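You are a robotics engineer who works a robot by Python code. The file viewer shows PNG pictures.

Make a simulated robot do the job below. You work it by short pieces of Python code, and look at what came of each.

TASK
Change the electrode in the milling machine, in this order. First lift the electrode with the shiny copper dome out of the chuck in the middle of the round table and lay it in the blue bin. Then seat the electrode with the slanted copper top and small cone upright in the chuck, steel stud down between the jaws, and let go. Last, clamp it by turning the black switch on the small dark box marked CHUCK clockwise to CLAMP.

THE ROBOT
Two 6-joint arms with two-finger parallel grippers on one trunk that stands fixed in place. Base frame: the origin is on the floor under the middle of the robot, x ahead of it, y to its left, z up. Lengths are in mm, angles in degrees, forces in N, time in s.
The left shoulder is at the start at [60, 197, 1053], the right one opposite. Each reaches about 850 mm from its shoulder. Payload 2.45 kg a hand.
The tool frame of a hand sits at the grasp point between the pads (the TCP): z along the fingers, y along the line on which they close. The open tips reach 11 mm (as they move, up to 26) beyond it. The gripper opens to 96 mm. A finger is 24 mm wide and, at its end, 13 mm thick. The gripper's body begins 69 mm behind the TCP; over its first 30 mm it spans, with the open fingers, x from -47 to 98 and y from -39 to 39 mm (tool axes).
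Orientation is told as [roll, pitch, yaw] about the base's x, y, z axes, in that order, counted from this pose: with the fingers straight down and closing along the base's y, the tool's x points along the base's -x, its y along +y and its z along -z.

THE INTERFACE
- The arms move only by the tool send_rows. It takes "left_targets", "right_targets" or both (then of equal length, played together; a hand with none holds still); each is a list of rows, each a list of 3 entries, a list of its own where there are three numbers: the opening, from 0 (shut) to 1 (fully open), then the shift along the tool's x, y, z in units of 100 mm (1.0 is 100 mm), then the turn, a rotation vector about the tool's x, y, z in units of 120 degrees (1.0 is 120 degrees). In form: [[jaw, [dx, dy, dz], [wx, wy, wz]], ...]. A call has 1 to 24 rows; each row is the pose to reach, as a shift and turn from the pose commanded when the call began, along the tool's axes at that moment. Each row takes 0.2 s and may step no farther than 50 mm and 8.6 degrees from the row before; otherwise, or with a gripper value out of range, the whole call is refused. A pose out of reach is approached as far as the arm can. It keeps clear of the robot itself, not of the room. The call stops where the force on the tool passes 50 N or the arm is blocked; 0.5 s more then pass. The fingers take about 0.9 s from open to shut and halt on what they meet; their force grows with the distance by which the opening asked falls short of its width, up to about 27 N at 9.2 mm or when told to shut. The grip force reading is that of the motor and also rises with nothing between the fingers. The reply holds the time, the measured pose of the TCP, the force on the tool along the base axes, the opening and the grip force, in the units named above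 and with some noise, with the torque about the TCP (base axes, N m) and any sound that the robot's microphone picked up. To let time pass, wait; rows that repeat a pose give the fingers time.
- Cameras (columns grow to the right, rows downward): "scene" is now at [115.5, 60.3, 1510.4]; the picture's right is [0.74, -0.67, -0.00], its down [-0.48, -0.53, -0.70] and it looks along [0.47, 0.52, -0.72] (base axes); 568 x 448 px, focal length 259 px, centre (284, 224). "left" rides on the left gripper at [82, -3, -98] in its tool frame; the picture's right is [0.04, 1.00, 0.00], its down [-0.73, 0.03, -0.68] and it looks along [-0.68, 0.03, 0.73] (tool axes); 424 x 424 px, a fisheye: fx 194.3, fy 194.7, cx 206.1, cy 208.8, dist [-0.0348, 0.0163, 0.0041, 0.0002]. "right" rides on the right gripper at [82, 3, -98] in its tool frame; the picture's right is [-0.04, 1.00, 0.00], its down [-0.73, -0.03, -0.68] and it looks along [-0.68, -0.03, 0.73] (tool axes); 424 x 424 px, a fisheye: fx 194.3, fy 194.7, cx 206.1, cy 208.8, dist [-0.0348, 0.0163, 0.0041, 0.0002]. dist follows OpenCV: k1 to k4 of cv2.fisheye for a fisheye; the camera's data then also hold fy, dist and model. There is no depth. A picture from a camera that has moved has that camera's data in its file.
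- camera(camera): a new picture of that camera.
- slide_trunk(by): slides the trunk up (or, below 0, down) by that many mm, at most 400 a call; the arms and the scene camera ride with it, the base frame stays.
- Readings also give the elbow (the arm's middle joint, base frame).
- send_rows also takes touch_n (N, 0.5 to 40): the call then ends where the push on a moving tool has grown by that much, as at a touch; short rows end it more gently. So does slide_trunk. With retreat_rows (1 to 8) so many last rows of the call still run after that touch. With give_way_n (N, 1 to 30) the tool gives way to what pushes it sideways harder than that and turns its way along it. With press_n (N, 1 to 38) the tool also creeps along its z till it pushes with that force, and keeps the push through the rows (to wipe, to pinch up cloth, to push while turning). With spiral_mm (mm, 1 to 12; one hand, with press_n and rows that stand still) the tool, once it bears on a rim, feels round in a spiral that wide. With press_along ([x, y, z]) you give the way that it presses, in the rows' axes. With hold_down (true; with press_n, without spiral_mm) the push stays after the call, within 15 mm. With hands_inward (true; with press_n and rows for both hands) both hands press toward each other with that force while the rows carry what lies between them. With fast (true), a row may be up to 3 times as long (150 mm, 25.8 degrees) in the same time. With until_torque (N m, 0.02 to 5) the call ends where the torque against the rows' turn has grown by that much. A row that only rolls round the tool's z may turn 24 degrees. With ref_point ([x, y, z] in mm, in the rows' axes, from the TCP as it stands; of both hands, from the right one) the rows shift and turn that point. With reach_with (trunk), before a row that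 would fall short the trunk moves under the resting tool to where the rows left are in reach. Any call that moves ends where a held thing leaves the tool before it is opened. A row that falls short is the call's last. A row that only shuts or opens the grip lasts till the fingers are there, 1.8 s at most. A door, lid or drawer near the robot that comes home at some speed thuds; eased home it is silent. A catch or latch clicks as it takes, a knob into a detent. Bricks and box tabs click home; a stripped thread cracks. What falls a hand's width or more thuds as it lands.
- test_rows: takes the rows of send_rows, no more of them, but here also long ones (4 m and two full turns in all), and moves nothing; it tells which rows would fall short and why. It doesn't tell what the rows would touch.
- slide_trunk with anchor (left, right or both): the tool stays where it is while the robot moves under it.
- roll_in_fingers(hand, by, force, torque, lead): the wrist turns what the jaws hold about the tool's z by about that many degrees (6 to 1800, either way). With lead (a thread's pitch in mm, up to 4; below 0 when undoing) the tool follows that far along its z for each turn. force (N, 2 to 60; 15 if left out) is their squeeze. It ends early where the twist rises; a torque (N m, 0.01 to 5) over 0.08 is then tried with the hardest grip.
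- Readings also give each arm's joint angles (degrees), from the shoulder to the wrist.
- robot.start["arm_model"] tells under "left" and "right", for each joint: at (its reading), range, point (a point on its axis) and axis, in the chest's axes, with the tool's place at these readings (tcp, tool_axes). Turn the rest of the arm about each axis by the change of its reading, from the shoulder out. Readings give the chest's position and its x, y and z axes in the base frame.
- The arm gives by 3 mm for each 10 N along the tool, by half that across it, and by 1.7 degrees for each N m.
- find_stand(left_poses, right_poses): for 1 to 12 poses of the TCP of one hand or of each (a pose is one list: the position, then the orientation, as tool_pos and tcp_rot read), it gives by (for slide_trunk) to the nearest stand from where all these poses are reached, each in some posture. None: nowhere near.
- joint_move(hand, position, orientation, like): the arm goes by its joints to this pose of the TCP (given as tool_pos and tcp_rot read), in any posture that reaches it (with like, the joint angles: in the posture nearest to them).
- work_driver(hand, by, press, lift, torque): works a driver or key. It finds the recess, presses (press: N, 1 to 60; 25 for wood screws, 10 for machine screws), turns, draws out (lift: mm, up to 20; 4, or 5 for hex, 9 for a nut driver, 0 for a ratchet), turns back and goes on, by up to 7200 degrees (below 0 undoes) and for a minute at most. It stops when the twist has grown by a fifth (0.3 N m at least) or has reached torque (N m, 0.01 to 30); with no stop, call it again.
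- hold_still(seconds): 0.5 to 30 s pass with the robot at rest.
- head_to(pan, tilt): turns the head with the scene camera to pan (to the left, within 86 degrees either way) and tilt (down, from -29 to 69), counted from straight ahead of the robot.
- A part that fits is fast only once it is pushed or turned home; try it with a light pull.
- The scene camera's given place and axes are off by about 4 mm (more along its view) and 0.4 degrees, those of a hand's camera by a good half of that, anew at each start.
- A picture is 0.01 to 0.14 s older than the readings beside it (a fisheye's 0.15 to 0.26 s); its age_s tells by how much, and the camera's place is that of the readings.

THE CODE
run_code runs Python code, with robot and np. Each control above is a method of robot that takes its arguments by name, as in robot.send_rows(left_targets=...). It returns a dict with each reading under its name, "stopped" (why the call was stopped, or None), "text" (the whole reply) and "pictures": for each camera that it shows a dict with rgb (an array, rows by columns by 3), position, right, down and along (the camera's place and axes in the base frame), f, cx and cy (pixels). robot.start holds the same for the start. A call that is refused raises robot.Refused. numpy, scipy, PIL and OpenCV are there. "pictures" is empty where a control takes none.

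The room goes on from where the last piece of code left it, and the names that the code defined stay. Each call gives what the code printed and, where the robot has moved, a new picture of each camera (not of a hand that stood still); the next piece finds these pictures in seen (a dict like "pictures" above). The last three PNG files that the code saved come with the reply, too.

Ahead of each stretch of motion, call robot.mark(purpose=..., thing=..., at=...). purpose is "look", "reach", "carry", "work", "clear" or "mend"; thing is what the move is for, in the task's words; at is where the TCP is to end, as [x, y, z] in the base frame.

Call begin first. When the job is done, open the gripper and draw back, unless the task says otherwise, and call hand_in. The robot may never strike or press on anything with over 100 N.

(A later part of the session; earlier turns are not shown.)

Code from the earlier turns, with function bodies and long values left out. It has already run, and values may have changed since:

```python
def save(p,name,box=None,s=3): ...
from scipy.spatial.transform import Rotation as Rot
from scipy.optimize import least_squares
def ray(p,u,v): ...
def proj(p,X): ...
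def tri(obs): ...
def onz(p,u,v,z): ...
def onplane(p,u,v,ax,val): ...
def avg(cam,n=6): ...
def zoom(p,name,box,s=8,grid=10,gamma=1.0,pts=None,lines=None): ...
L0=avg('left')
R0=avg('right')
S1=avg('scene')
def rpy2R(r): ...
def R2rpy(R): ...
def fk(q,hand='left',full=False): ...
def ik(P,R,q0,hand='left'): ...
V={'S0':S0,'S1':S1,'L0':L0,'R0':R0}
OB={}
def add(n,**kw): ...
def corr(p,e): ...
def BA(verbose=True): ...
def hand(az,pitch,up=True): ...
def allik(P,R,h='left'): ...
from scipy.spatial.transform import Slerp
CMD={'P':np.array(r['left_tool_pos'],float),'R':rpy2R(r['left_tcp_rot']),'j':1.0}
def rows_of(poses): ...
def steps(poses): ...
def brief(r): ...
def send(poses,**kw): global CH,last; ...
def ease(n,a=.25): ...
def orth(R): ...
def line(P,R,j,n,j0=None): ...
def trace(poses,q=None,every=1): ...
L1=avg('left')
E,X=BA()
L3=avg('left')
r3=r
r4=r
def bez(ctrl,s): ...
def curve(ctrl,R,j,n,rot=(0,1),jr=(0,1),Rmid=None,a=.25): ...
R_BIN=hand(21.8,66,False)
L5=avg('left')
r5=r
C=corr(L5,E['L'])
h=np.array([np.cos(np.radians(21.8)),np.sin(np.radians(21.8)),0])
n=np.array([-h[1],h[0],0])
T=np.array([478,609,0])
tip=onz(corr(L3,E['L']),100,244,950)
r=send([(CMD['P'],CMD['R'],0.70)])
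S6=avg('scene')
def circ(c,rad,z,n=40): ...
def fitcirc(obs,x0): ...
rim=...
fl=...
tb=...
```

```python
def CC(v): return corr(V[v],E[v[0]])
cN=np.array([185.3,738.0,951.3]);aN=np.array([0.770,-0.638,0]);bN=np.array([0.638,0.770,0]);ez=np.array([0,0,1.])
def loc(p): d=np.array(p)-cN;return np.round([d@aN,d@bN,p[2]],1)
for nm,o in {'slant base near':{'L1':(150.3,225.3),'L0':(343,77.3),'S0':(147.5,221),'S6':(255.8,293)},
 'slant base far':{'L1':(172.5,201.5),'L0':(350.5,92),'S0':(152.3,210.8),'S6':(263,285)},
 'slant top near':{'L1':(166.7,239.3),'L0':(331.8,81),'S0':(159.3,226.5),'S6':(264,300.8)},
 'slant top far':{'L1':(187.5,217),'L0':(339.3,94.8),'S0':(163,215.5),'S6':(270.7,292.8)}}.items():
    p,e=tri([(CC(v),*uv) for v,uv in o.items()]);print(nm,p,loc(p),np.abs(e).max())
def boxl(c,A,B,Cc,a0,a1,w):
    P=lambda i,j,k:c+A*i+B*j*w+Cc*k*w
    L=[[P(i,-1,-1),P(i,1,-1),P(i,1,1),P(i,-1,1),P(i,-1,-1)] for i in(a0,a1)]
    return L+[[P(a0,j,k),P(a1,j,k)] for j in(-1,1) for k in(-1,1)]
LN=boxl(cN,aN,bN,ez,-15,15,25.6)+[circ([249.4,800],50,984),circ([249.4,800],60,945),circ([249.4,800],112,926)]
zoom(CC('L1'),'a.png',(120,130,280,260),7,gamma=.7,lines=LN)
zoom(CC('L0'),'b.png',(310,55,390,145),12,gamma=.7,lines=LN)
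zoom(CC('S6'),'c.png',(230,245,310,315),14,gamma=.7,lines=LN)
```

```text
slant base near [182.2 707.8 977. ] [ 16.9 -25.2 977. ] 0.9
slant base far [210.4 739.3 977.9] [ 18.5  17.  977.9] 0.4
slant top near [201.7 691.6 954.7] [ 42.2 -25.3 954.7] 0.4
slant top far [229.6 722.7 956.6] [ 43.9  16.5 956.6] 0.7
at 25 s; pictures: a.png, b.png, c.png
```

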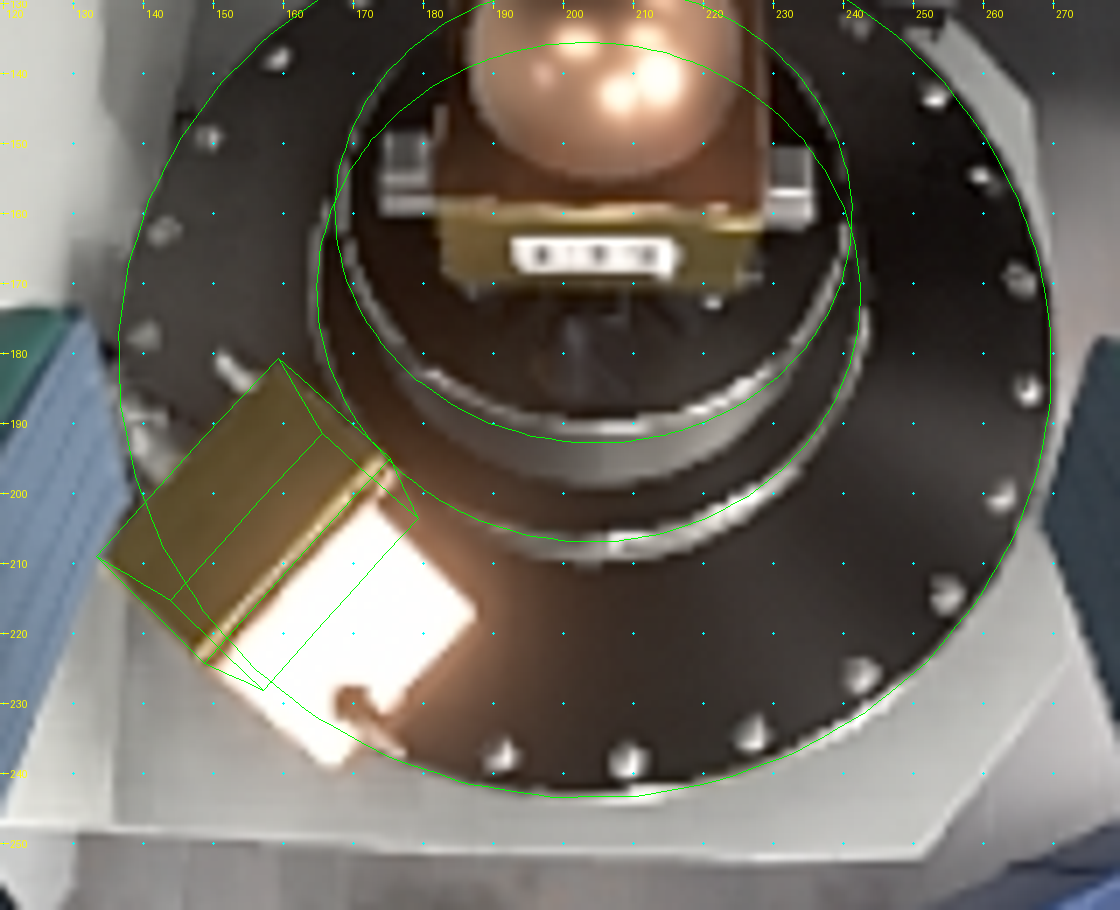

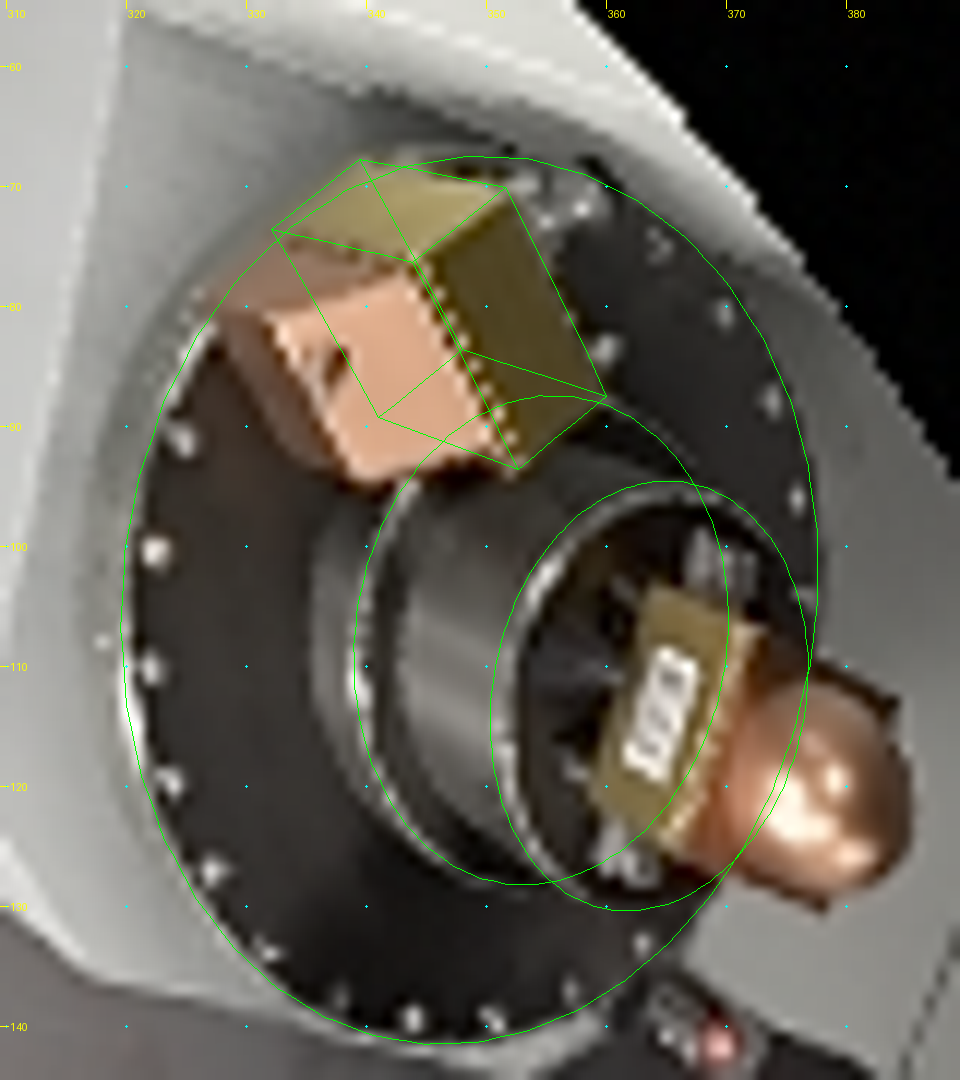

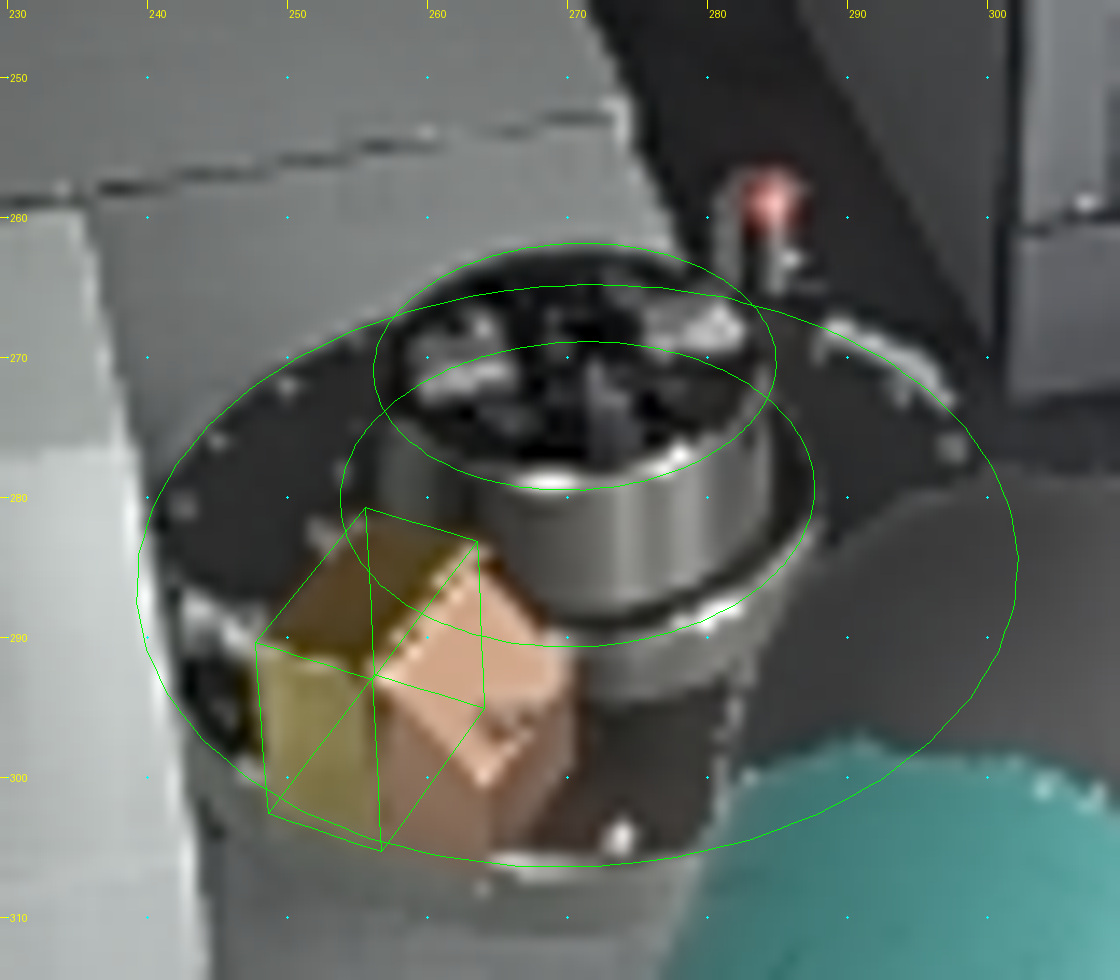

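```python
def W(a,b,z): p=cN+aN*a+bN*b;p[2]=z;return p
def path(wps,R,j,n,rot=(0,1),jr=(0,1),a=.2,Rmid=None):
    # smooth Bezier, walked by arc length
    ctrl=[CMD['P']]+list(wps);u=np.linspace(0,1,400);pts=np.array([bez(ctrl,x) for x in u])
    L=np.r_[0,np.cumsum(np.linalg.norm(np.diff(pts,axis=0),axis=1))];L/=L[-1]
    tt=np.linspace(0,1,401)
    v=((tt>=rot[0])&(tt<=rot[1])).astype(float)
    if rot[0]>0: v*=np.clip((tt-rot[0])/.12,0,1)
    if rot[1]<1: v*=np.clip((rot[1]-tt)/.12,0,1)
    cr=np.r_[0,np.cumsum(v[1:])];cr/=cr[-1];out=[]
    for s in ease(n,a):
        w=float(np.clip(np.interp(s,tt,cr),0,1))
        if Rmid is None: Rr=Slerp([0,1],Rot.from_matrix([CMD['R'],R]))(w).as_matrix()
        else:
            A=Slerp([0,1],Rot.from_matrix([CMD['R'],Rmid]))(w).as_matrix();B=Slerp([0,1],Rot.from_matrix([Rmid,R]))(w).as_matrix()
            Rr=Slerp([0,1],Rot.from_matrix([A,B]))(w).as_matrix()
        k=np.clip((s-jr[0])/(jr[1]-jr[0]),0,1)
        out.append((bez(ctrl,np.interp(s,L,u)),Rr,CMD['j']+(j-CMD['j'])*k))
    return out
PRE=W(100,20,1020);print(PRE)
poses=path([[476,607,860],[476,607,960],[400,630,1030],PRE],hand(140.4,34),0.56,24,rot=(.24,1),jr=(.5,1),a=.14)
print(steps(poses));q=trace(poses)
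trace([(W(36,-4,968),hand(140.4,30),0)],q)
print(robot.test_rows(left_targets=rows_of(poses))['text'])
wedge=[[W(17.5,b,926),W(17.5,b,977),W(43,b,956),W(43,b,926),W(17.5,b,926)] for b in(-25.3,17)]
zoom(CC('L2'),'a.png',(120,240,190,300),14,gamma=.6,lines=wedge+LN)
zoom(CC('L4'),'b.png',(135,245,195,295),16,gamma=.6,lines=wedge+LN)
```

```text
[ 275.06  689.6  1020.  ]
(np.float64(20.38006128178663), np.float64(6.641183081211035))
0 [477. 608. 736.] [ 50.  50.  82.  -3.  12. -30.] e0.0 elb [ 241.  462. 1155.] wr [394. 574. 938.]
1 [477. 608. 745.] [ 49.  49.  83.  -3.  12. -29.] e0.0 elb [ 239.  461. 1162.] wr [394. 574. 948.]
2 [477. 608. 762.] [ 49.  47.  84.  -4.  14. -28.] e0.0 elb [ 236.  458. 1175.] wr [394. 574. 965.]
3 [476. 608. 783.] [ 48.  44.  85.  -5.  15. -27.] e0.0 elb [ 231.  454. 1189.] wr [393. 574. 985.]
4 [476. 608. 803.] [ 48.  41.  86.  -5.  17. -26.] e0.0 elb [ 226.  449. 1203.] wr [ 392.  574. 1005.]
5 [475. 608. 823.] [ 48.  39.  86.  -5.  19. -26.] e0.0 elb [ 220.  444. 1216.] wr [ 391.  574. 1026.]
6 [473. 608. 844.] [ 47.  36.  87.  -6.  21. -25.] e0.0 elb [ 214.  440. 1229.] wr [ 390.  575. 1046.]
7 [470. 609. 864.] [ 46.  34.  85.  -9.  26. -23.] e0.0 elb [ 211.  434. 1239.] wr [ 394.  576. 1069.]
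8 [466. 610. 884.] [ 45.  33.  82. -14.  34. -22.] e0.0 elb [ 211.  429. 1245.] wr [ 405.  578. 1094.]
9 [461. 612. 903.] [ 43.  33.  78. -18.  43. -22.] e0.0 elb [ 215.  424. 1248.] wr [ 419.  580. 1118.]
10 [454. 615. 922.] [ 42.  33.  73. -22.  51. -24.] e0.0 elb [ 219.  420. 1249.] wr [ 431.  581. 1140.]
11 [445. 618. 940.] [ 40.  33.  69. -25.  59. -26.] e0.0 elb [ 223.  417. 1249.] wr [ 442.  581. 1159.]
12 [435. 622. 957.] [ 39.  34.  65. -28.  66. -29.] e0.0 elb [ 227.  415. 1248.] wr [ 450.  582. 1175.]
13 [422. 626. 973.] [ 38.  34.  62. -32.  72. -33.] e0.0 elb [ 231.  413. 1247.] wr [ 456.  582. 1187.]
14 [408. 632. 986.] [ 38.  35.  61. -36.  77. -37.] e0.0 elb [ 233.  412. 1246.] wr [ 459.  581. 1195.]
15 [392. 638. 997.] [ 38.  34.  60. -40.  81. -41.] e0.0 elb [ 233.  411. 1247.] wr [ 460.  581. 1199.]
16 [ 375.  645. 1006.] [ 38.  34.  60. -44.  84. -44.] e0.0 elb [ 232.  411. 1248.] wr [ 459.  580. 1200.]
17 [ 357.  653. 1012.] [ 38.  34.  62. -48.  85. -47.] e0.0 elb [ 229.  411. 1250.] wr [ 456.  579. 1196.]
18 [ 339.  661. 1017.] [ 38.  33.  65. -53.  86. -50.] e0.0 elb [ 225.  411. 1253.] wr [ 450.  578. 1189.]
19 [ 320.  669. 1020.] [ 39.  32.  68. -58.  86. -53.] e0.0 elb [ 221.  412. 1257.] wr [ 443.  576. 1179.]
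20 [ 302.  677. 1021.] [ 40.  31.  72. -63.  86. -54.] e0.0 elb [ 215.  413. 1260.] wr [ 434.  575. 1167.]
21 [ 286.  684. 1021.] [ 41.  30.  76. -67.  85. -55.] e0.0 elb [ 211.  414. 1262.] wr [ 424.  573. 1154.]
22 [ 278.  688. 1020.] [ 42.  30.  78. -70.  85. -56.] e0.0 elb [ 208.  415. 1262.] wr [ 418.  573. 1146.]
23 [ 275.  690. 1020.] [ 42.  30.  79. -71.  85. -56.] e0.0 elb [ 207.  416. 1263.] wr [ 417.  572. 1144.]
0 [210. 712. 968.] [ 50.  31.  89. -79.  77. -47.] e0.0 elb [ 189.  436. 1253.] wr [ 358.  590. 1079.]
every row is in reach
at 25 s; pictures: scene, a.png, b.png
```

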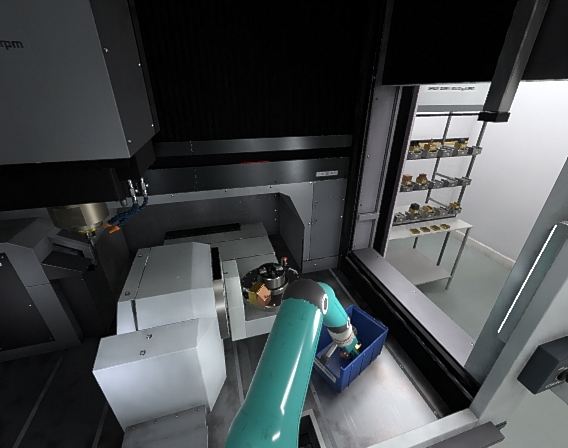

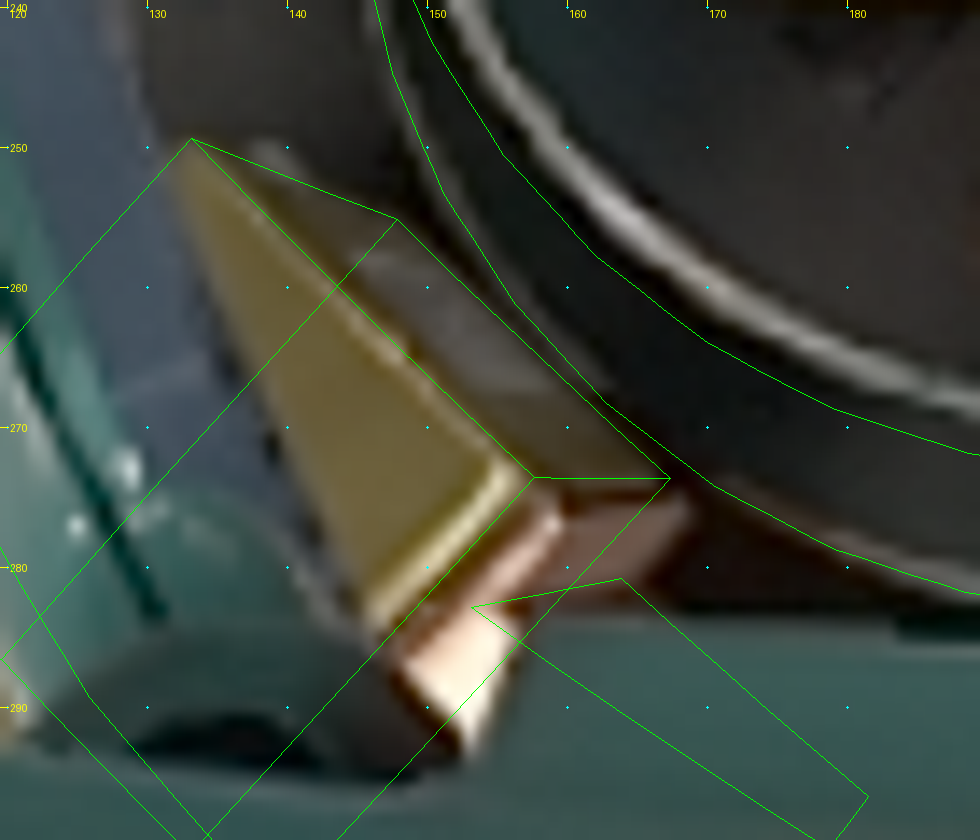

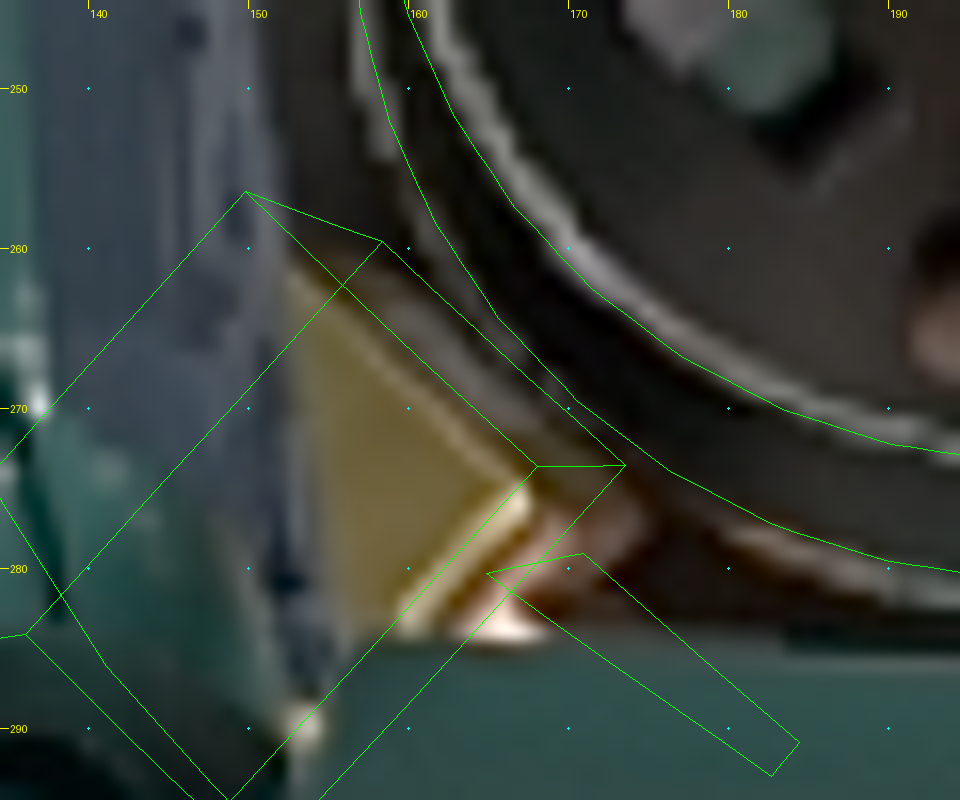

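```python
robot.mark(purpose="reach",thing="electrode with the slanted copper top and small cone",at=PRE.round().tolist())
r=send(poses)
L7=avg('left');V['L7']=L7;r7=r
zoom(CC('L7'),'a.png',(140,70,310,200),7,gamma=.7)
zoom(CC('L7'),'b.png',(140,70,310,200),7,gamma=.7,lines=wedge+LN)
```

```text
t: 30.1
left_tool_pos: [274.0, 689.1, 1017.2]
left_tcp_rot: [-0.2, 55.9, -39.3]
left_wrist_force: [-0.3, 0.2, 0.6]
left_wrist_torque: [0.01, 0.0, 0.0]
left_gripper_width: 53.5
left_finger_force: 0.0
left_joint angles: [42.2, 30.2, 0.0, 78.3, -70.3, 84.7, -55.8]
left_elbow: [207.8, 416.0, 1260.7]
left joints allow a turn about the tool's z of: [110.0, -220.0]
chest position: [0.2, 0.7, 1050.5]
stopped: None | cmd [ 275.1  689.6 1020. ] [ -0.   56.  -39.6]
at 30 s; pictures: scene, left, a.png, b.png
```

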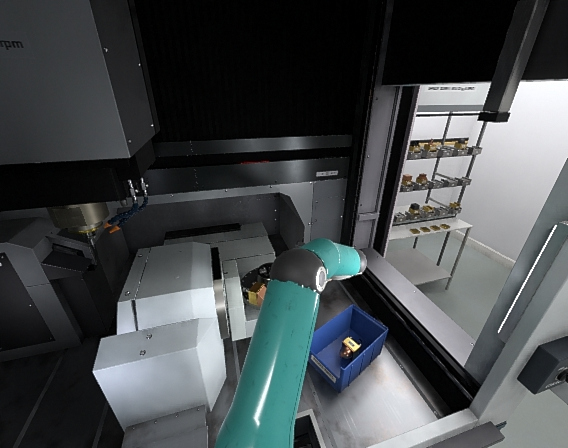

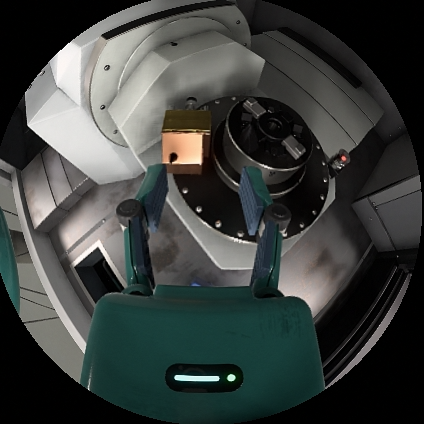

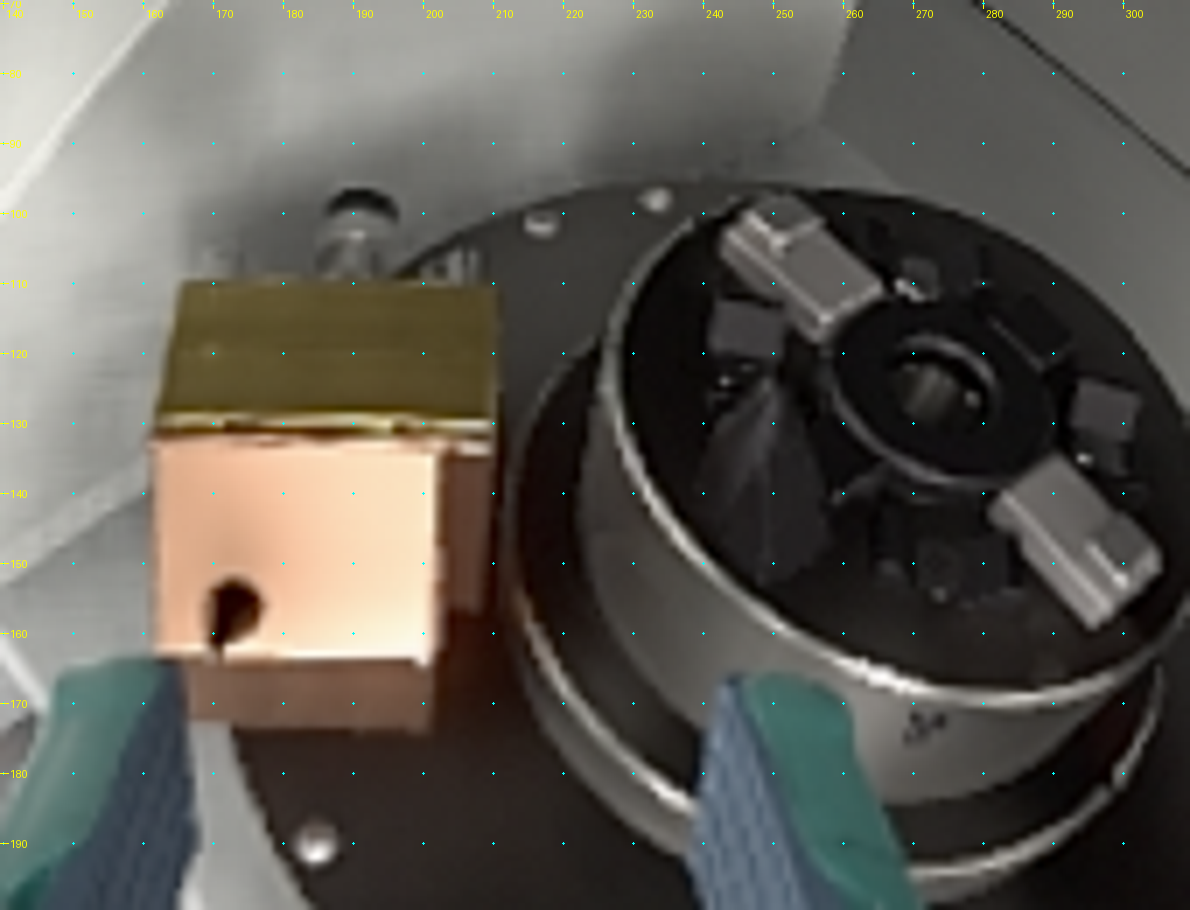

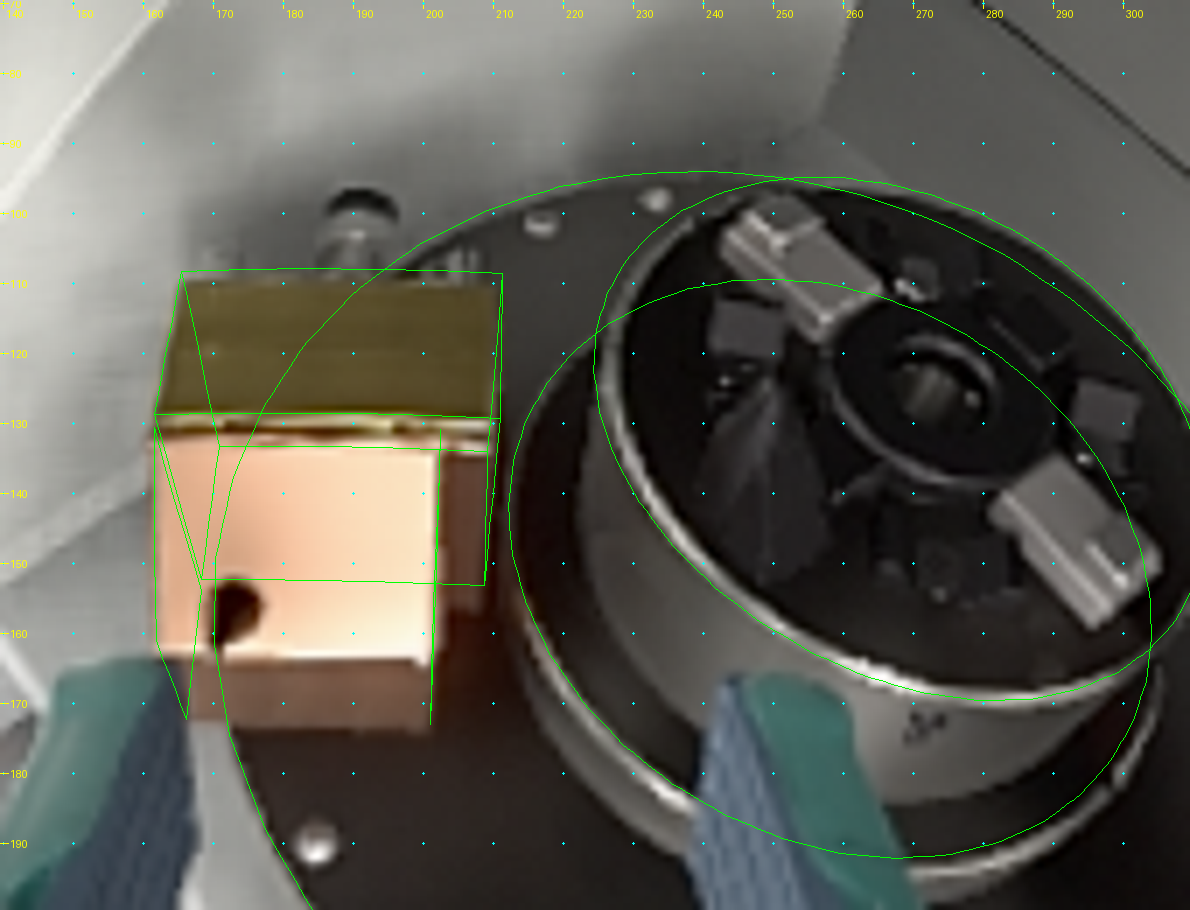

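```python
add('new brass top stud-side near',L7=(165.6,109.6),L3=(98,290));add('new brass top stud side far',L7=(210.7,110.2))
add('new brass top copper side near',L7=(161.5,129.6));add('new brass top copper side far',L7=(210.5,130.6))
add('copper slant corner near',L7=(161.6,163.6),S6=(264,300.8));add('copper slant corner far',L7=(201.7,164.3),S6=(270.7,292.8))
add('slant base near',L1=(150.3,225.3),L0=(343,77.3),S0=(147.5,221),S6=(255.8,293),L7=(161,132.3))
add('slant base far',L1=(172.5,201.5),L0=(350.5,92),S0=(152.3,210.8),S6=(263,285),L7=(202.3,133.6))
add('copper bottom near',L7=(166,172.8));add('red',L7=(343.5,158.5),S6=(284.6,259),L3=(267.5,149.3))
add('cradle corner top',L7=(265,59),L4=(129.5,151.5),L2=(117.5,121.8))
add('jaw+x ridge front-out',L7=(299.5,153.3),L1=(235.6,157.2),L2=(252.3,213.6))
add('jaw-x ridge front-out',L7=(245.6,99.7),L1=(173.4,155),L2=(153.3,211))
add('jaw+x base front-out',L7=(296.3,158.7),L1=(236,161),L2=(252.6,217.6))
add('jaw-x base front-out',L7=(242.7,103.7),L1=(173.3,159),L2=(153,216))
del OB['cradle corner top']
zoom(L7,'a.png',(230,90,360,175),9,gamma=.55)
E,X=BA()
for k in X:
    if k.startswith(('new','copper','slant')):print(k,loc(X[k]))
rim['L7']=[(227,122),(232,139),(248,157),(264,166),(285,169.3),(303,163.5),(235,105)]
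fl['L7']=[(212.7,145),(217,166),(235,183.3),(275,194),(297,184),(305,172),(218,124)]
print(fitcirc(rim,[250,800,980,45]));print(fitcirc(fl,[250,800,945,52]))
```

```text
S [ 1.12  4.36  1.26  0.13  0.4  -0.11]
L [ 2.68  1.08  3.04 -0.1   0.03  0.14]
R [-0.1   1.51 -0.77 -0.21  0.05  0.11]
dome center [ 251.   802.8 1032.8] err 0.2
old brass top front-left [ 225.4  776.8 1024.6] err 1.3
old brass top front-right [ 277.1  776.7 1022.9] err 0.7
old brass bot front-left [225.8 776.6 994.1] err 0.9
old brass bot front-right [276.3 776.5 993.6] err 0.9
label [ 251.2  777.2 1007.2] err 0.4
red [332.4 899.1 949.1] err 1.2
new brass top stud-side near [160.5 727.8 976.8] err 0.9
new brass top copper side near [181.  710.  975.4] err 0.3
new brass top copper side far [214.1 748.9 974.9] err 0.8
new brass top stud side far [190.9 768.2 973.8] err 0.6
new brass bottom stud-side near [158.5 731.9 921.1] err 0.4
new brass bottom copper-side near [181.9 716.7 916.8] err 0.3
copper slant corner near [203.3 691.8 953. ] err 0.7
copper slant corner far [231.  724.4 953.2] err 0.7
copper bottom near [204.1 692.1 928. ] err 1.1
stud end [147.4 776.7 942.8] err 0.4
cradle inner corner [139.9 676.2 902.3] err 0.7
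cradle chamfer2 [373.5 730.2 893.7] err 0.0
bin rim far-left(+y) [541.6 713.8 830.7] err 0.7
bin rim far-right(-y) [605.9 581.6 825.7] err 0.8
bin rim near-left [333.8 631.8 824. ] err 0.7
bin rim near-right [390.2 495.1 819.5] err 1.4
bin bottom near-right [390.4 497.7 705.1] err 0.3
bin inner floor far-left [539.2 703.2 714.3] err 0.7
bin label [360.7 562.2 744.3] err 0.3
box bottom near front [726.1 260.5 933.7] err 0.3
box top near front [ 729.6  261.4 1045.6] err 0.4
box top far front [ 822.5  262.7 1049.7] err 0.7
knob tip [773.7 233.  991. ] err 1.0
screw window [804.9 696.2 840.1] err 0.2
box top near back [ 711.8  293.2 1059.5] err 0.8
box bottom near back [709.6 292.7 948.1] err 0.6
cradle chamfer bottom [334.4 678.4 826.1] err 0.4
cradle chamfer top [331.4 675.7 901.8] err 1.1
old copper top back-left [ 224.6  829.7 1024.3] err 1.0
old copper top back-right [ 277.3  830.3 1024.6] err 0.5
slant base near [183.9 708.  975.4] err 1.0
slant base far [211.8 740.1 975.2] err 0.4
jaw+x ridge front-out [290.9 798.5 991.6] err 0.7
jaw-x ridge front-out [210.7 798.7 991.4] err 0.4
jaw+x base front-out [292.8 797.  984.1] err 1.2
jaw-x base front-out [209.6 796.3 985.3] err 0.3
new brass top stud-side near [-12.6 -23.7 976.8]
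new brass top copper side near [ 14.6 -24.3 975.4]
new brass top copper side far [ 15.3  26.8 974.9]
new brass top stud side far [-15.   26.8 973.8]
new brass bottom stud-side near [-16.7 -21.8 921.1]
new brass bottom copper-side near [ 10.9 -18.6 916.8]
copper slant corner near [ 43.3 -24.1 953. ]
copper slant corner far [ 43.9  18.7 953.2]
copper bottom near [ 43.7 -23.4 928. ]
slant base near [ 18.1 -24.  975.4]
slant base far [ 19.1  18.6 975.2]
(array([251. , 801.4, 985.2,  48.4]), array([ 0. , -0.1, -0.3, -0.4, -0.4, -0.4,  1.3, -0.7,  0.5,  0.3, -0.8,
       -1. , -0.7,  0. ,  1. ,  1.8,  1.3,  0.6, -0.6, -0.7, -1.2, -0.9,
       -1. , -0.2,  0.3,  1.1,  1.4,  0.9,  0.7, -2. ]))
(array([251.3, 800.7, 945.7,  60.6]), array([ 0.4,  0.3,  0.4,  1. , -0.1, -0.8, -0.1, -1.3, -1. , -1.3, -0.3,
        1.1,  0.5, -1.1, -0.1, -3.1, -0.8,  2.2,  0.9,  0.6,  1. ,  1.8,
       -0.2]))
at 30 s; pictures: a.png
```

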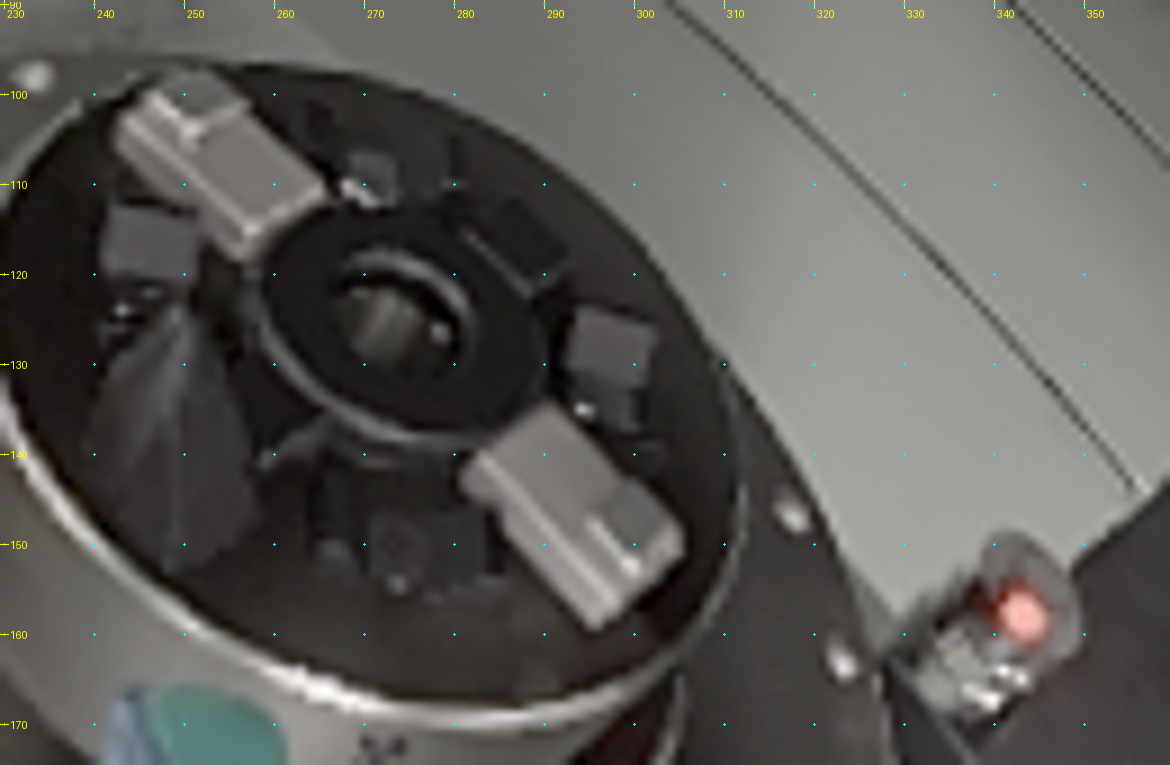

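```python
for v,rr in (('L3',r3),('L4',r4),('L5',r5),('L7',r7)):
    Rm=rpy2R(rr['left_tcp_rot']);Pm=np.array(rr['left_tool_pos']);p=V[v]
    print(v,(Rm.T@(p['position']-Pm)).round(1),(Rm.T@np.array([p['right'],p['down'],p['along']]).T).T.round(4).tolist())
print([robot.camera(camera='left')['pictures']['left']['position'].tolist() for i in range(3)])
zoom(L7,'a.png',(150,88,225,180),12,gamma=.8)
zoom(L5,'b.png',(110,140,300,250),6,gamma=.8)
```

```text
L3 [ 83.3  -2.1 -99.2] [[0.0415, 0.9992, -0.0006], [-0.7332, 0.03, -0.6794], [-0.6788, 0.0285, 0.7337]]
L4 [ 81.3  -0.8 -97.6] [[0.0412, 0.9991, 0.0011], [-0.7328, 0.0309, -0.6798], [-0.6792, 0.0272, 0.7334]]
L5 [ 80.   -3.1 -98. ] [[0.0431, 0.9991, 0.0023], [-0.7359, 0.0333, -0.6763], [-0.6758, 0.0273, 0.7366]]
L7 [ 83.6  -2.  -99.2] [[0.0394, 0.9992, -0.0012], [-0.7328, 0.028, -0.6798], [-0.6793, 0.0277, 0.7334]]
[[300.3, 665.5, 1142.0], [300.3, 665.5, 1142.0], [300.3, 665.5, 1142.0]]
at 30 s; pictures: a.png, b.png
```

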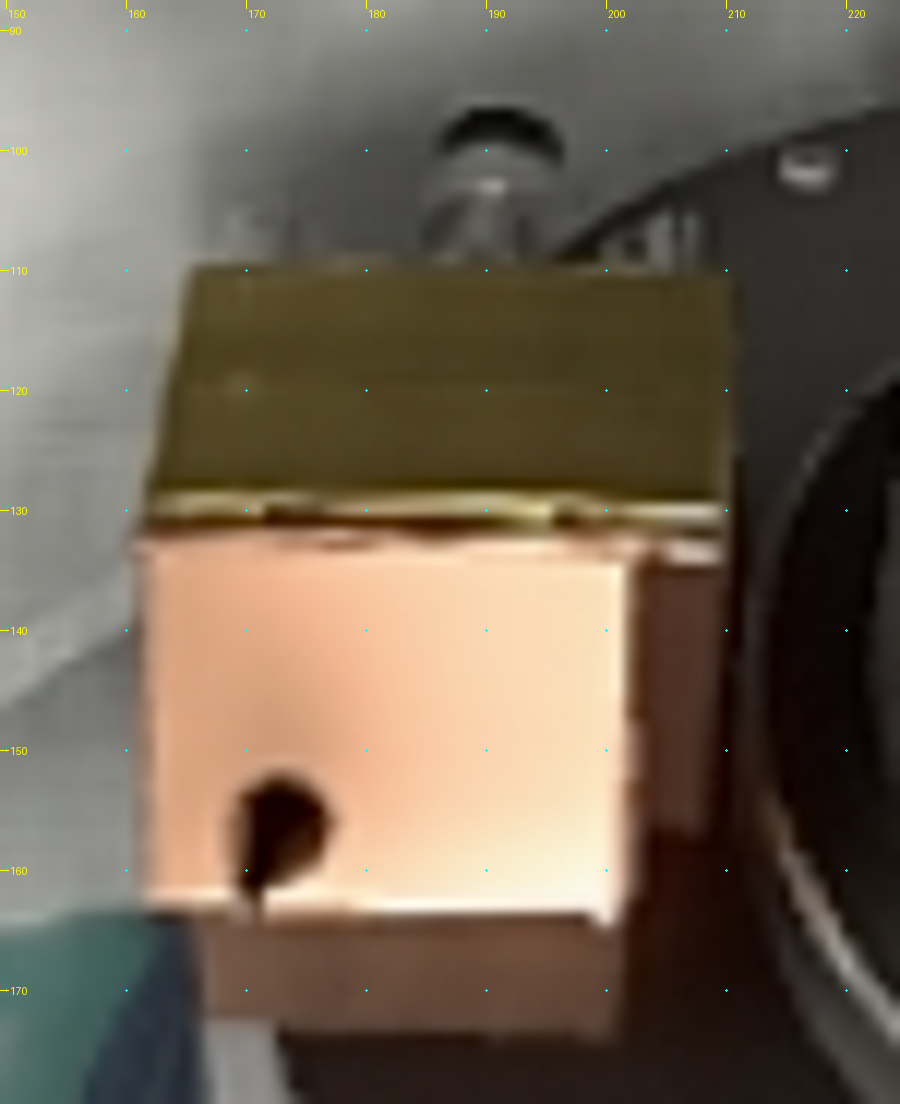

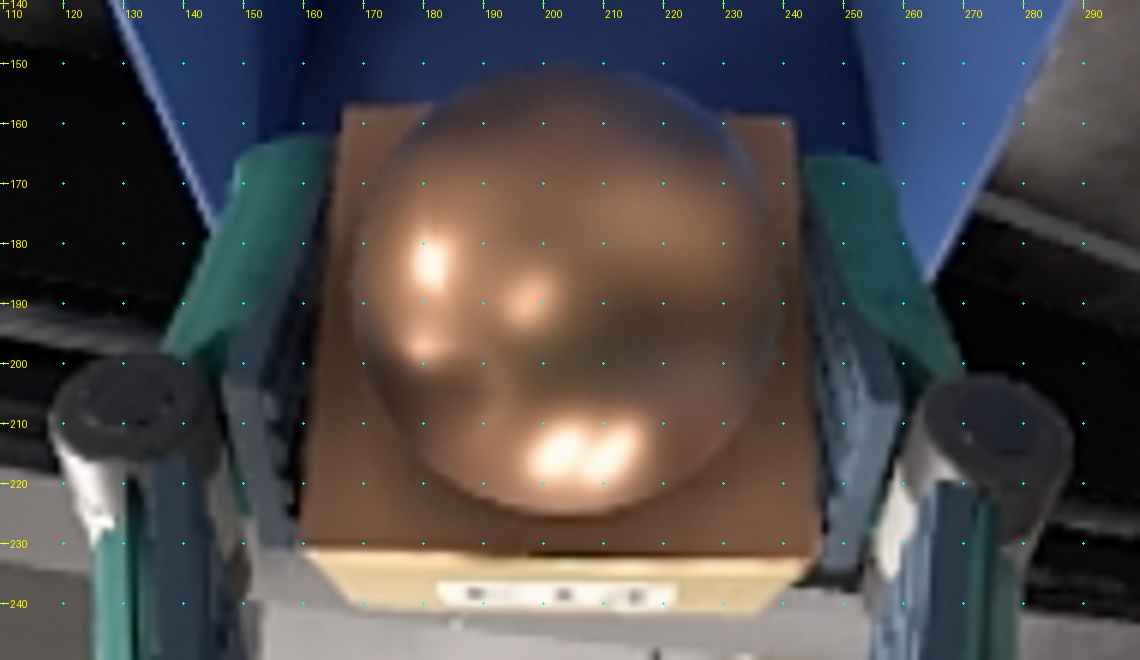

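```python
MC=orth(np.array([[0.0405,0.9992,0],[-0.7333,0.0297,-0.6793],[-0.6787,0.0275,0.7339]]).T);PC=np.array([82,-3,-98.])
def tool_of(p):
    R=orth(np.array([p['right'],p['down'],p['along']]).T@MC.T);return np.array(p['position'])-R@PC,R
for v,cm,rd in (('L0',None,[301.8,398.4,1288.9]),('L1',[248,715,1095],[247.9,714.6,1095.8]),('L2',[249.2,798,1020],[248.2,797.7,1021]),('L3',[249.9,799,1020],r3['left_tool_pos']),('L4',[249.9,799,1088],r4['left_tool_pos']),('L5',[475,607.5,890],r5['left_tool_pos']),('L7',PRE,r7['left_tool_pos'])):
    P,R=tool_of(V[v]);print(v,P.round(1),R2rpy(R).round(2),cm,rd)
TC=dict(L7);TC.update(position=PC,right=MC[:,0],down=MC[:,1],along=MC[:,2])
SYM=[((166.6,156.6),(241.8,159)),((159.6,231),(245.8,232.7)),((168,240.6),(235.3,242)),((130.8,207.2),(275.6,211.2))]
def BA(verbose=None):
    names=[k for k in OB if len(OB[k])>1];vs=list(V)
    X0=np.array([tri([(V[v],*uv) for v,uv in OB[k].items()])[0] for k in names])
    sig={'S':np.array([2.3,2.3,4,.3,.3,.3]),'L':np.array([1.3,1.3,2.,.2,.2,.2]),'R':np.array([1.4,1.4,2.3,.2,.2,.2])}
    sv=np.array([.6,.6,.6,.08,.08,.08]);n0=18+6*len(vs)
    def f(x):
        E={c:x[6*i:6*i+6] for i,c in enumerate('SLR')};D=dict(zip(vs,x[18:n0].reshape(-1,6)));X=x[n0:].reshape(-1,3)
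        res=[E[c]/sig[c] for c in 'SLR']+[D[v]/sv for v in vs]
        for v in vs:
            ii=[i for i,k in enumerate(names) if v in OB[k]]
            if ii: res.append(((proj(corr(V[v],E[v[0]]+D[v]),X[ii])-[OB[names[i]][v] for i in ii])/.55).ravel())
        T=corr(TC,E['L'])
        for a,b in SYM:
            o1,d1=ray(T,*a);o2,d2=ray(T,*b);w=25.6 if a[0]>150 else 37
            p1=o1+d1*(-w-o1[1])/d1[1];p2=o2+d2*(w-o2[1])/d2[1];m=(p1+p2)/2
            res.append((proj(T,[m[0],-w,m[2]])-a)/.6);res.append((proj(T,[m[0],w,m[2]])-b)/.6)
        return np.concatenate(res)
    s=least_squares(f,np.r_[np.zeros(n0),X0.ravel()],loss='soft_l1',f_scale=2,max_nfev=25)
    E={c:s.x[6*i:6*i+6] for i,c in enumerate('SLR')};X=dict(zip(names,s.x[n0:].reshape(-1,3)));D=dict(zip(vs,s.x[18:n0].reshape(-1,6)))
    for c in E: print(c,E[c].round(2))
    return E,X,D
E,X,D=BA()
def CC(v): return corr(V[v],E[v[0]]+D.get(v,0))
for v in D:print(v,D[v].round(2))
for k in X:
    if k.startswith(('new','copper','slant')):print(k,loc(X[k]))
    if k.startswith(('old','dome','jaw')):print(k,X[k].round(1))
print(fitcirc(rim,[250,800,980,45])[0],fitcirc(fl,[250,800,945,52])[0])
```

```text
L0 [ 302.4  397.5 1288.9] [-0.08 -0.01 -0.01] None [301.8, 398.4, 1288.9]
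L1 [ 248.3  715.9 1096.8] [-7.000e-02  5.399e+01 -8.984e+01] [248, 715, 1095] [247.9, 714.6, 1095.8]
L2 [ 249.4  799.3 1021.9] [-3.000e-02  6.179e+01 -9.013e+01] [249.2, 798, 1020] [248.2, 797.7, 1021]
L3 [ 251.3  798.6 1022.4] [ 3.000e-02  6.179e+01 -9.009e+01] [249.9, 799, 1020] [250.3, 799.0, 1020.7]
L4 [ 251.1  799.4 1089. ] [ 1.000e-02  6.176e+01 -9.012e+01] [249.9, 799, 1088] [249.0, 799.5, 1089.8]
L5 [475.8 605.9 890.7] [ -0.11 -23.58  21.56] [475, 607.5, 890] [474.3, 605.5, 890.3]
L7 [ 274.8  689.8 1019.1] [ -0.23  55.86 -39.42] [ 275.06  689.6  1020.  ] [274.0, 689.1, 1017.2]
S [ 0.91  3.62  1.4   0.1   0.37 -0.07]
L [1.38 1.36 2.32 0.   0.06 0.16]
R [ 0.08  1.2  -0.99 -0.15  0.09  0.08]
S0 [-0.1   0.19 -0.08 -0.01 -0.02 -0.01]
S1 [0.01 0.05 0.08 0.   0.01 0.01]
L0 [-0.01  0.25 -0.2  -0.01  0.01  0.  ]
R0 [ 0.01  0.21 -0.07 -0.02  0.01  0.01]
L1 [ 0.33  0.48  0.5  -0.04  0.    0.03]
L2 [ 0.08  0.81 -0.2  -0.02  0.02  0.01]
L3 [-0.26 -0.56  0.18  0.04 -0.02 -0.02]
L4 [ 0.  0.  0. -0.  0. -0.]
L5 [ 0. -0. -0.  0. -0.  0.]
S6 [ 0.15 -0.04  0.03  0.02  0.04 -0.01]
L7 [ 0.24 -0.7  -0.06  0.04  0.   -0.01]
dome center [ 249.9  800.9 1034.8]
old brass top front-left [ 224.6  775.2 1026.5]
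old brass top front-right [ 275.8  775.3 1024.4]
old brass bot front-left [224.9 775.2 995.8]
old brass bot front-right [275.1 775.2 995.1]
new brass top stud-side near [-13.6 -24.5 977.4]
new brass top copper side near [ 14.4 -25.2 976.8]
new brass top copper side far [ 15.3  25.5 976.7]
new brass top stud side far [-14.6  25.6 975.8]
new brass bottom stud-side near [-16.2 -23.7 923.6]
new brass bottom copper-side near [ 11.4 -20.5 919.3]
copper slant corner near [ 43.  -25.  954.4]
copper slant corner far [ 43.7  17.7 954.7]
copper bottom near [ 43.1 -24.3 929.3]
old copper top back-left [ 223.9  827.6 1026.4]
old copper top back-right [ 276.2  828.7 1025.7]
slant base near [ 17.9 -24.9 976.8]
slant base far [ 19.   17.5 976.8]
jaw+x ridge front-out [289.7 797.  993.4]
jaw-x ridge front-out [210.3 797.  994. ]
jaw+x base front-out [291.6 795.6 985.9]
jaw-x base front-out [209.2 794.7 987.9]
[249.9 801.6 984.9  48.7] [250.1 801.  945.1  61. ]
at 30 s; pictures: none, as the robot has not moved
```

```python
T=corr(TC,E['L'])
for nm,uv,w in [('tipL 51',(165.3,162.3),-25.6),('tipR 51',(243,165),25.6),('tipL 96',(131.3,173.5),-48),('tipR 96',(275.5,177.6),48),('tipL 96 low',(138.3,200.5),-48),('tipR 96 low',(267.7,203.5),48)]:
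    print(nm,onplane(T,*uv,1,w),onplane(T,*uv,0,-12 if 'low' in nm else 12))
PIT=84
RG=hand(140.4,PIT)
def tcp_for(a_front,z_low,b,R,tip=24):
    fr=R@[12,0,tip];lo=R@[-12,0,tip]
    return W(a_front-fr@aN,b,z_low-lo[2])
PG=tcp_for(20.6,949,-3.7,RG);print('grasp',PG.round(1),loc(PG))
q=trace([(PG,RG,0)])
# electrode frame (columns: lying-up, b, axis) -> seated
EF=np.array([ez,bN,aN]).T;print(np.linalg.det(EF))
ES=np.array([[0,-1,0],[-1,0,0],[0,0,1.]]).T;print(np.linalg.det(ES))
Rse=orth(ES@np.linalg.inv(EF));RS=Rse@RG;PS=np.array([250,801,1010.5])+Rse@(PG-cN)
print('seat',PS.round(1),R2rpy(RS).round(1),allik(PS,RS),allik(PS+[0,0,55],RS))
print('camera at seat',(PS+RS@PC).round(),(PS+RS@[110,0,-100]).round())
cs=CC('S0');pr=np.array(R0['position']);al=np.array(R0['along'])
for dep in (10,20,30):
    out=[]
    for uv in [(405,331),(436,299),(480,338),(447,369)]:
        o,d=ray(cs,*uv);p=o+d*((pr-al*dep-o)@al)/(d@al);out.append([round((p-pr)@R0['right']),round((p-pr)@R0['down'])])
    print(dep,out)
```

```text
tipL 51 [ 17.5 -25.6  13.7] [ 12.  -27.7  23.4]
tipR 51 [17.3 25.6 13.5] [12.  27.9 23. ]
tipL 96 [ 13.5 -48.    6.3] [ 12.  -49.1   8.8]
tipR 96 [13.1 48.   7.2] [12.  48.8  9. ]
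tipL 96 low [-11.3 -48.    8. ] [-12.  -48.4   8.8]
tipR 96 low [-10.   48.    7.2] [-12.   49.1   9.5]
grasp [209.9 712.8 974.1] [ 35.   -3.7 974.1]
0 [210. 713. 974.] [  68.   24.   71.  -14.   65. -103.] e0.0 elb [ 121.  443. 1274.] wr [ 228.  698. 1195.]
-0.999944
-1.0
seat [ 253.7  778.2 1045.5] [ -0.4 -84.   90.4] [[60.0, 20.0, 0.0, 112.0, 33.0, -62.0, -25.0], [60.0, 20.0, 0.0, 112.0, -147.0, 62.0, 155.0]] [[58.0, 13.0, 0.0, 110.0, 38.0, -56.0, -32.0], [58.0, 13.0, 0.0, 110.0, -142.0, 56.0, 148.0]]
camera at seat [257. 672. 974.] [254. 667. 947.]
10 [[11, -12], [10, 13], [-14, 10], [-13, -13]]
20 [[11, -10], [10, 13], [-13, 11], [-11, -11]]
30 [[11, -8], [10, 13], [-11, 11], [-10, -9]]
at 30 s; pictures: none, as the robot has not moved
```

```python
PG=tcp_for(20.8,948.5,-3.7,RG,25.5);print(loc(PG))
HOV=PG+aN*5+ez*37
robot.mark(purpose="reach",thing="electrode with the slanted copper top and small cone",at=PG.round().tolist())
poses=path([W(62,-2,1032),HOV],RG,0.535,10,a=.25);print(steps(poses))
r=send(poses)
L8=avg('left');V['L8']=L8;r8=r
P,R=tool_of(L8);print(loc(P),R2rpy(R).round(2),'cmd',loc(CMD['P']))
LN=boxl(cN,aN,bN,ez,-15,15,25.6)+[circ([250,801.3],50,985),circ([250,801.3],61,945)]+[[W(19,b,926),W(19,b,976.8),W(43.4,b,954.5),W(43.4,b,926),W(19,b,926)] for b in(-25,17.6)]
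zoom(CC('L8'),'a.png',(110,50,330,230),5,gamma=.7)
zoom(CC('L8'),'b.png',(110,50,330,230),5,gamma=.7,lines=LN)
```

```text
[ 35.4  -3.7 975.1]
(np.float64(8.855407600130999), np.float64(6.506024096385611))
t: 32.4
left_tool_pos: [213.3, 709.0, 1010.9]
left_tcp_rot: [0.1, 5.9, -39.3]
left_wrist_force: [-0.3, 0.5, 0.0]
left_wrist_torque: [0.0, -0.02, 0.0]
left_gripper_width: 50.6
left_finger_force: 0.1
left_joint angles: [67.2, 21.3, 0.0, 67.7, -14.0, 70.9, -103.5]
left_elbow: [119.9, 434.8, 1284.6]
left joints allow a turn about the tool's z of: [60.0, -270.0]
chest position: [0.3, 0.7, 1050.5]
stopped: None | cmd [ 214.   709.4 1012.1] [  0.    6.  -39.6]
[  41.9   -3.9 1011.6] [  0.18   5.89 -39.36] cmd [  40.4   -3.7 1012.1]
at 32 s; pictures: scene, left, a.png, b.png
```

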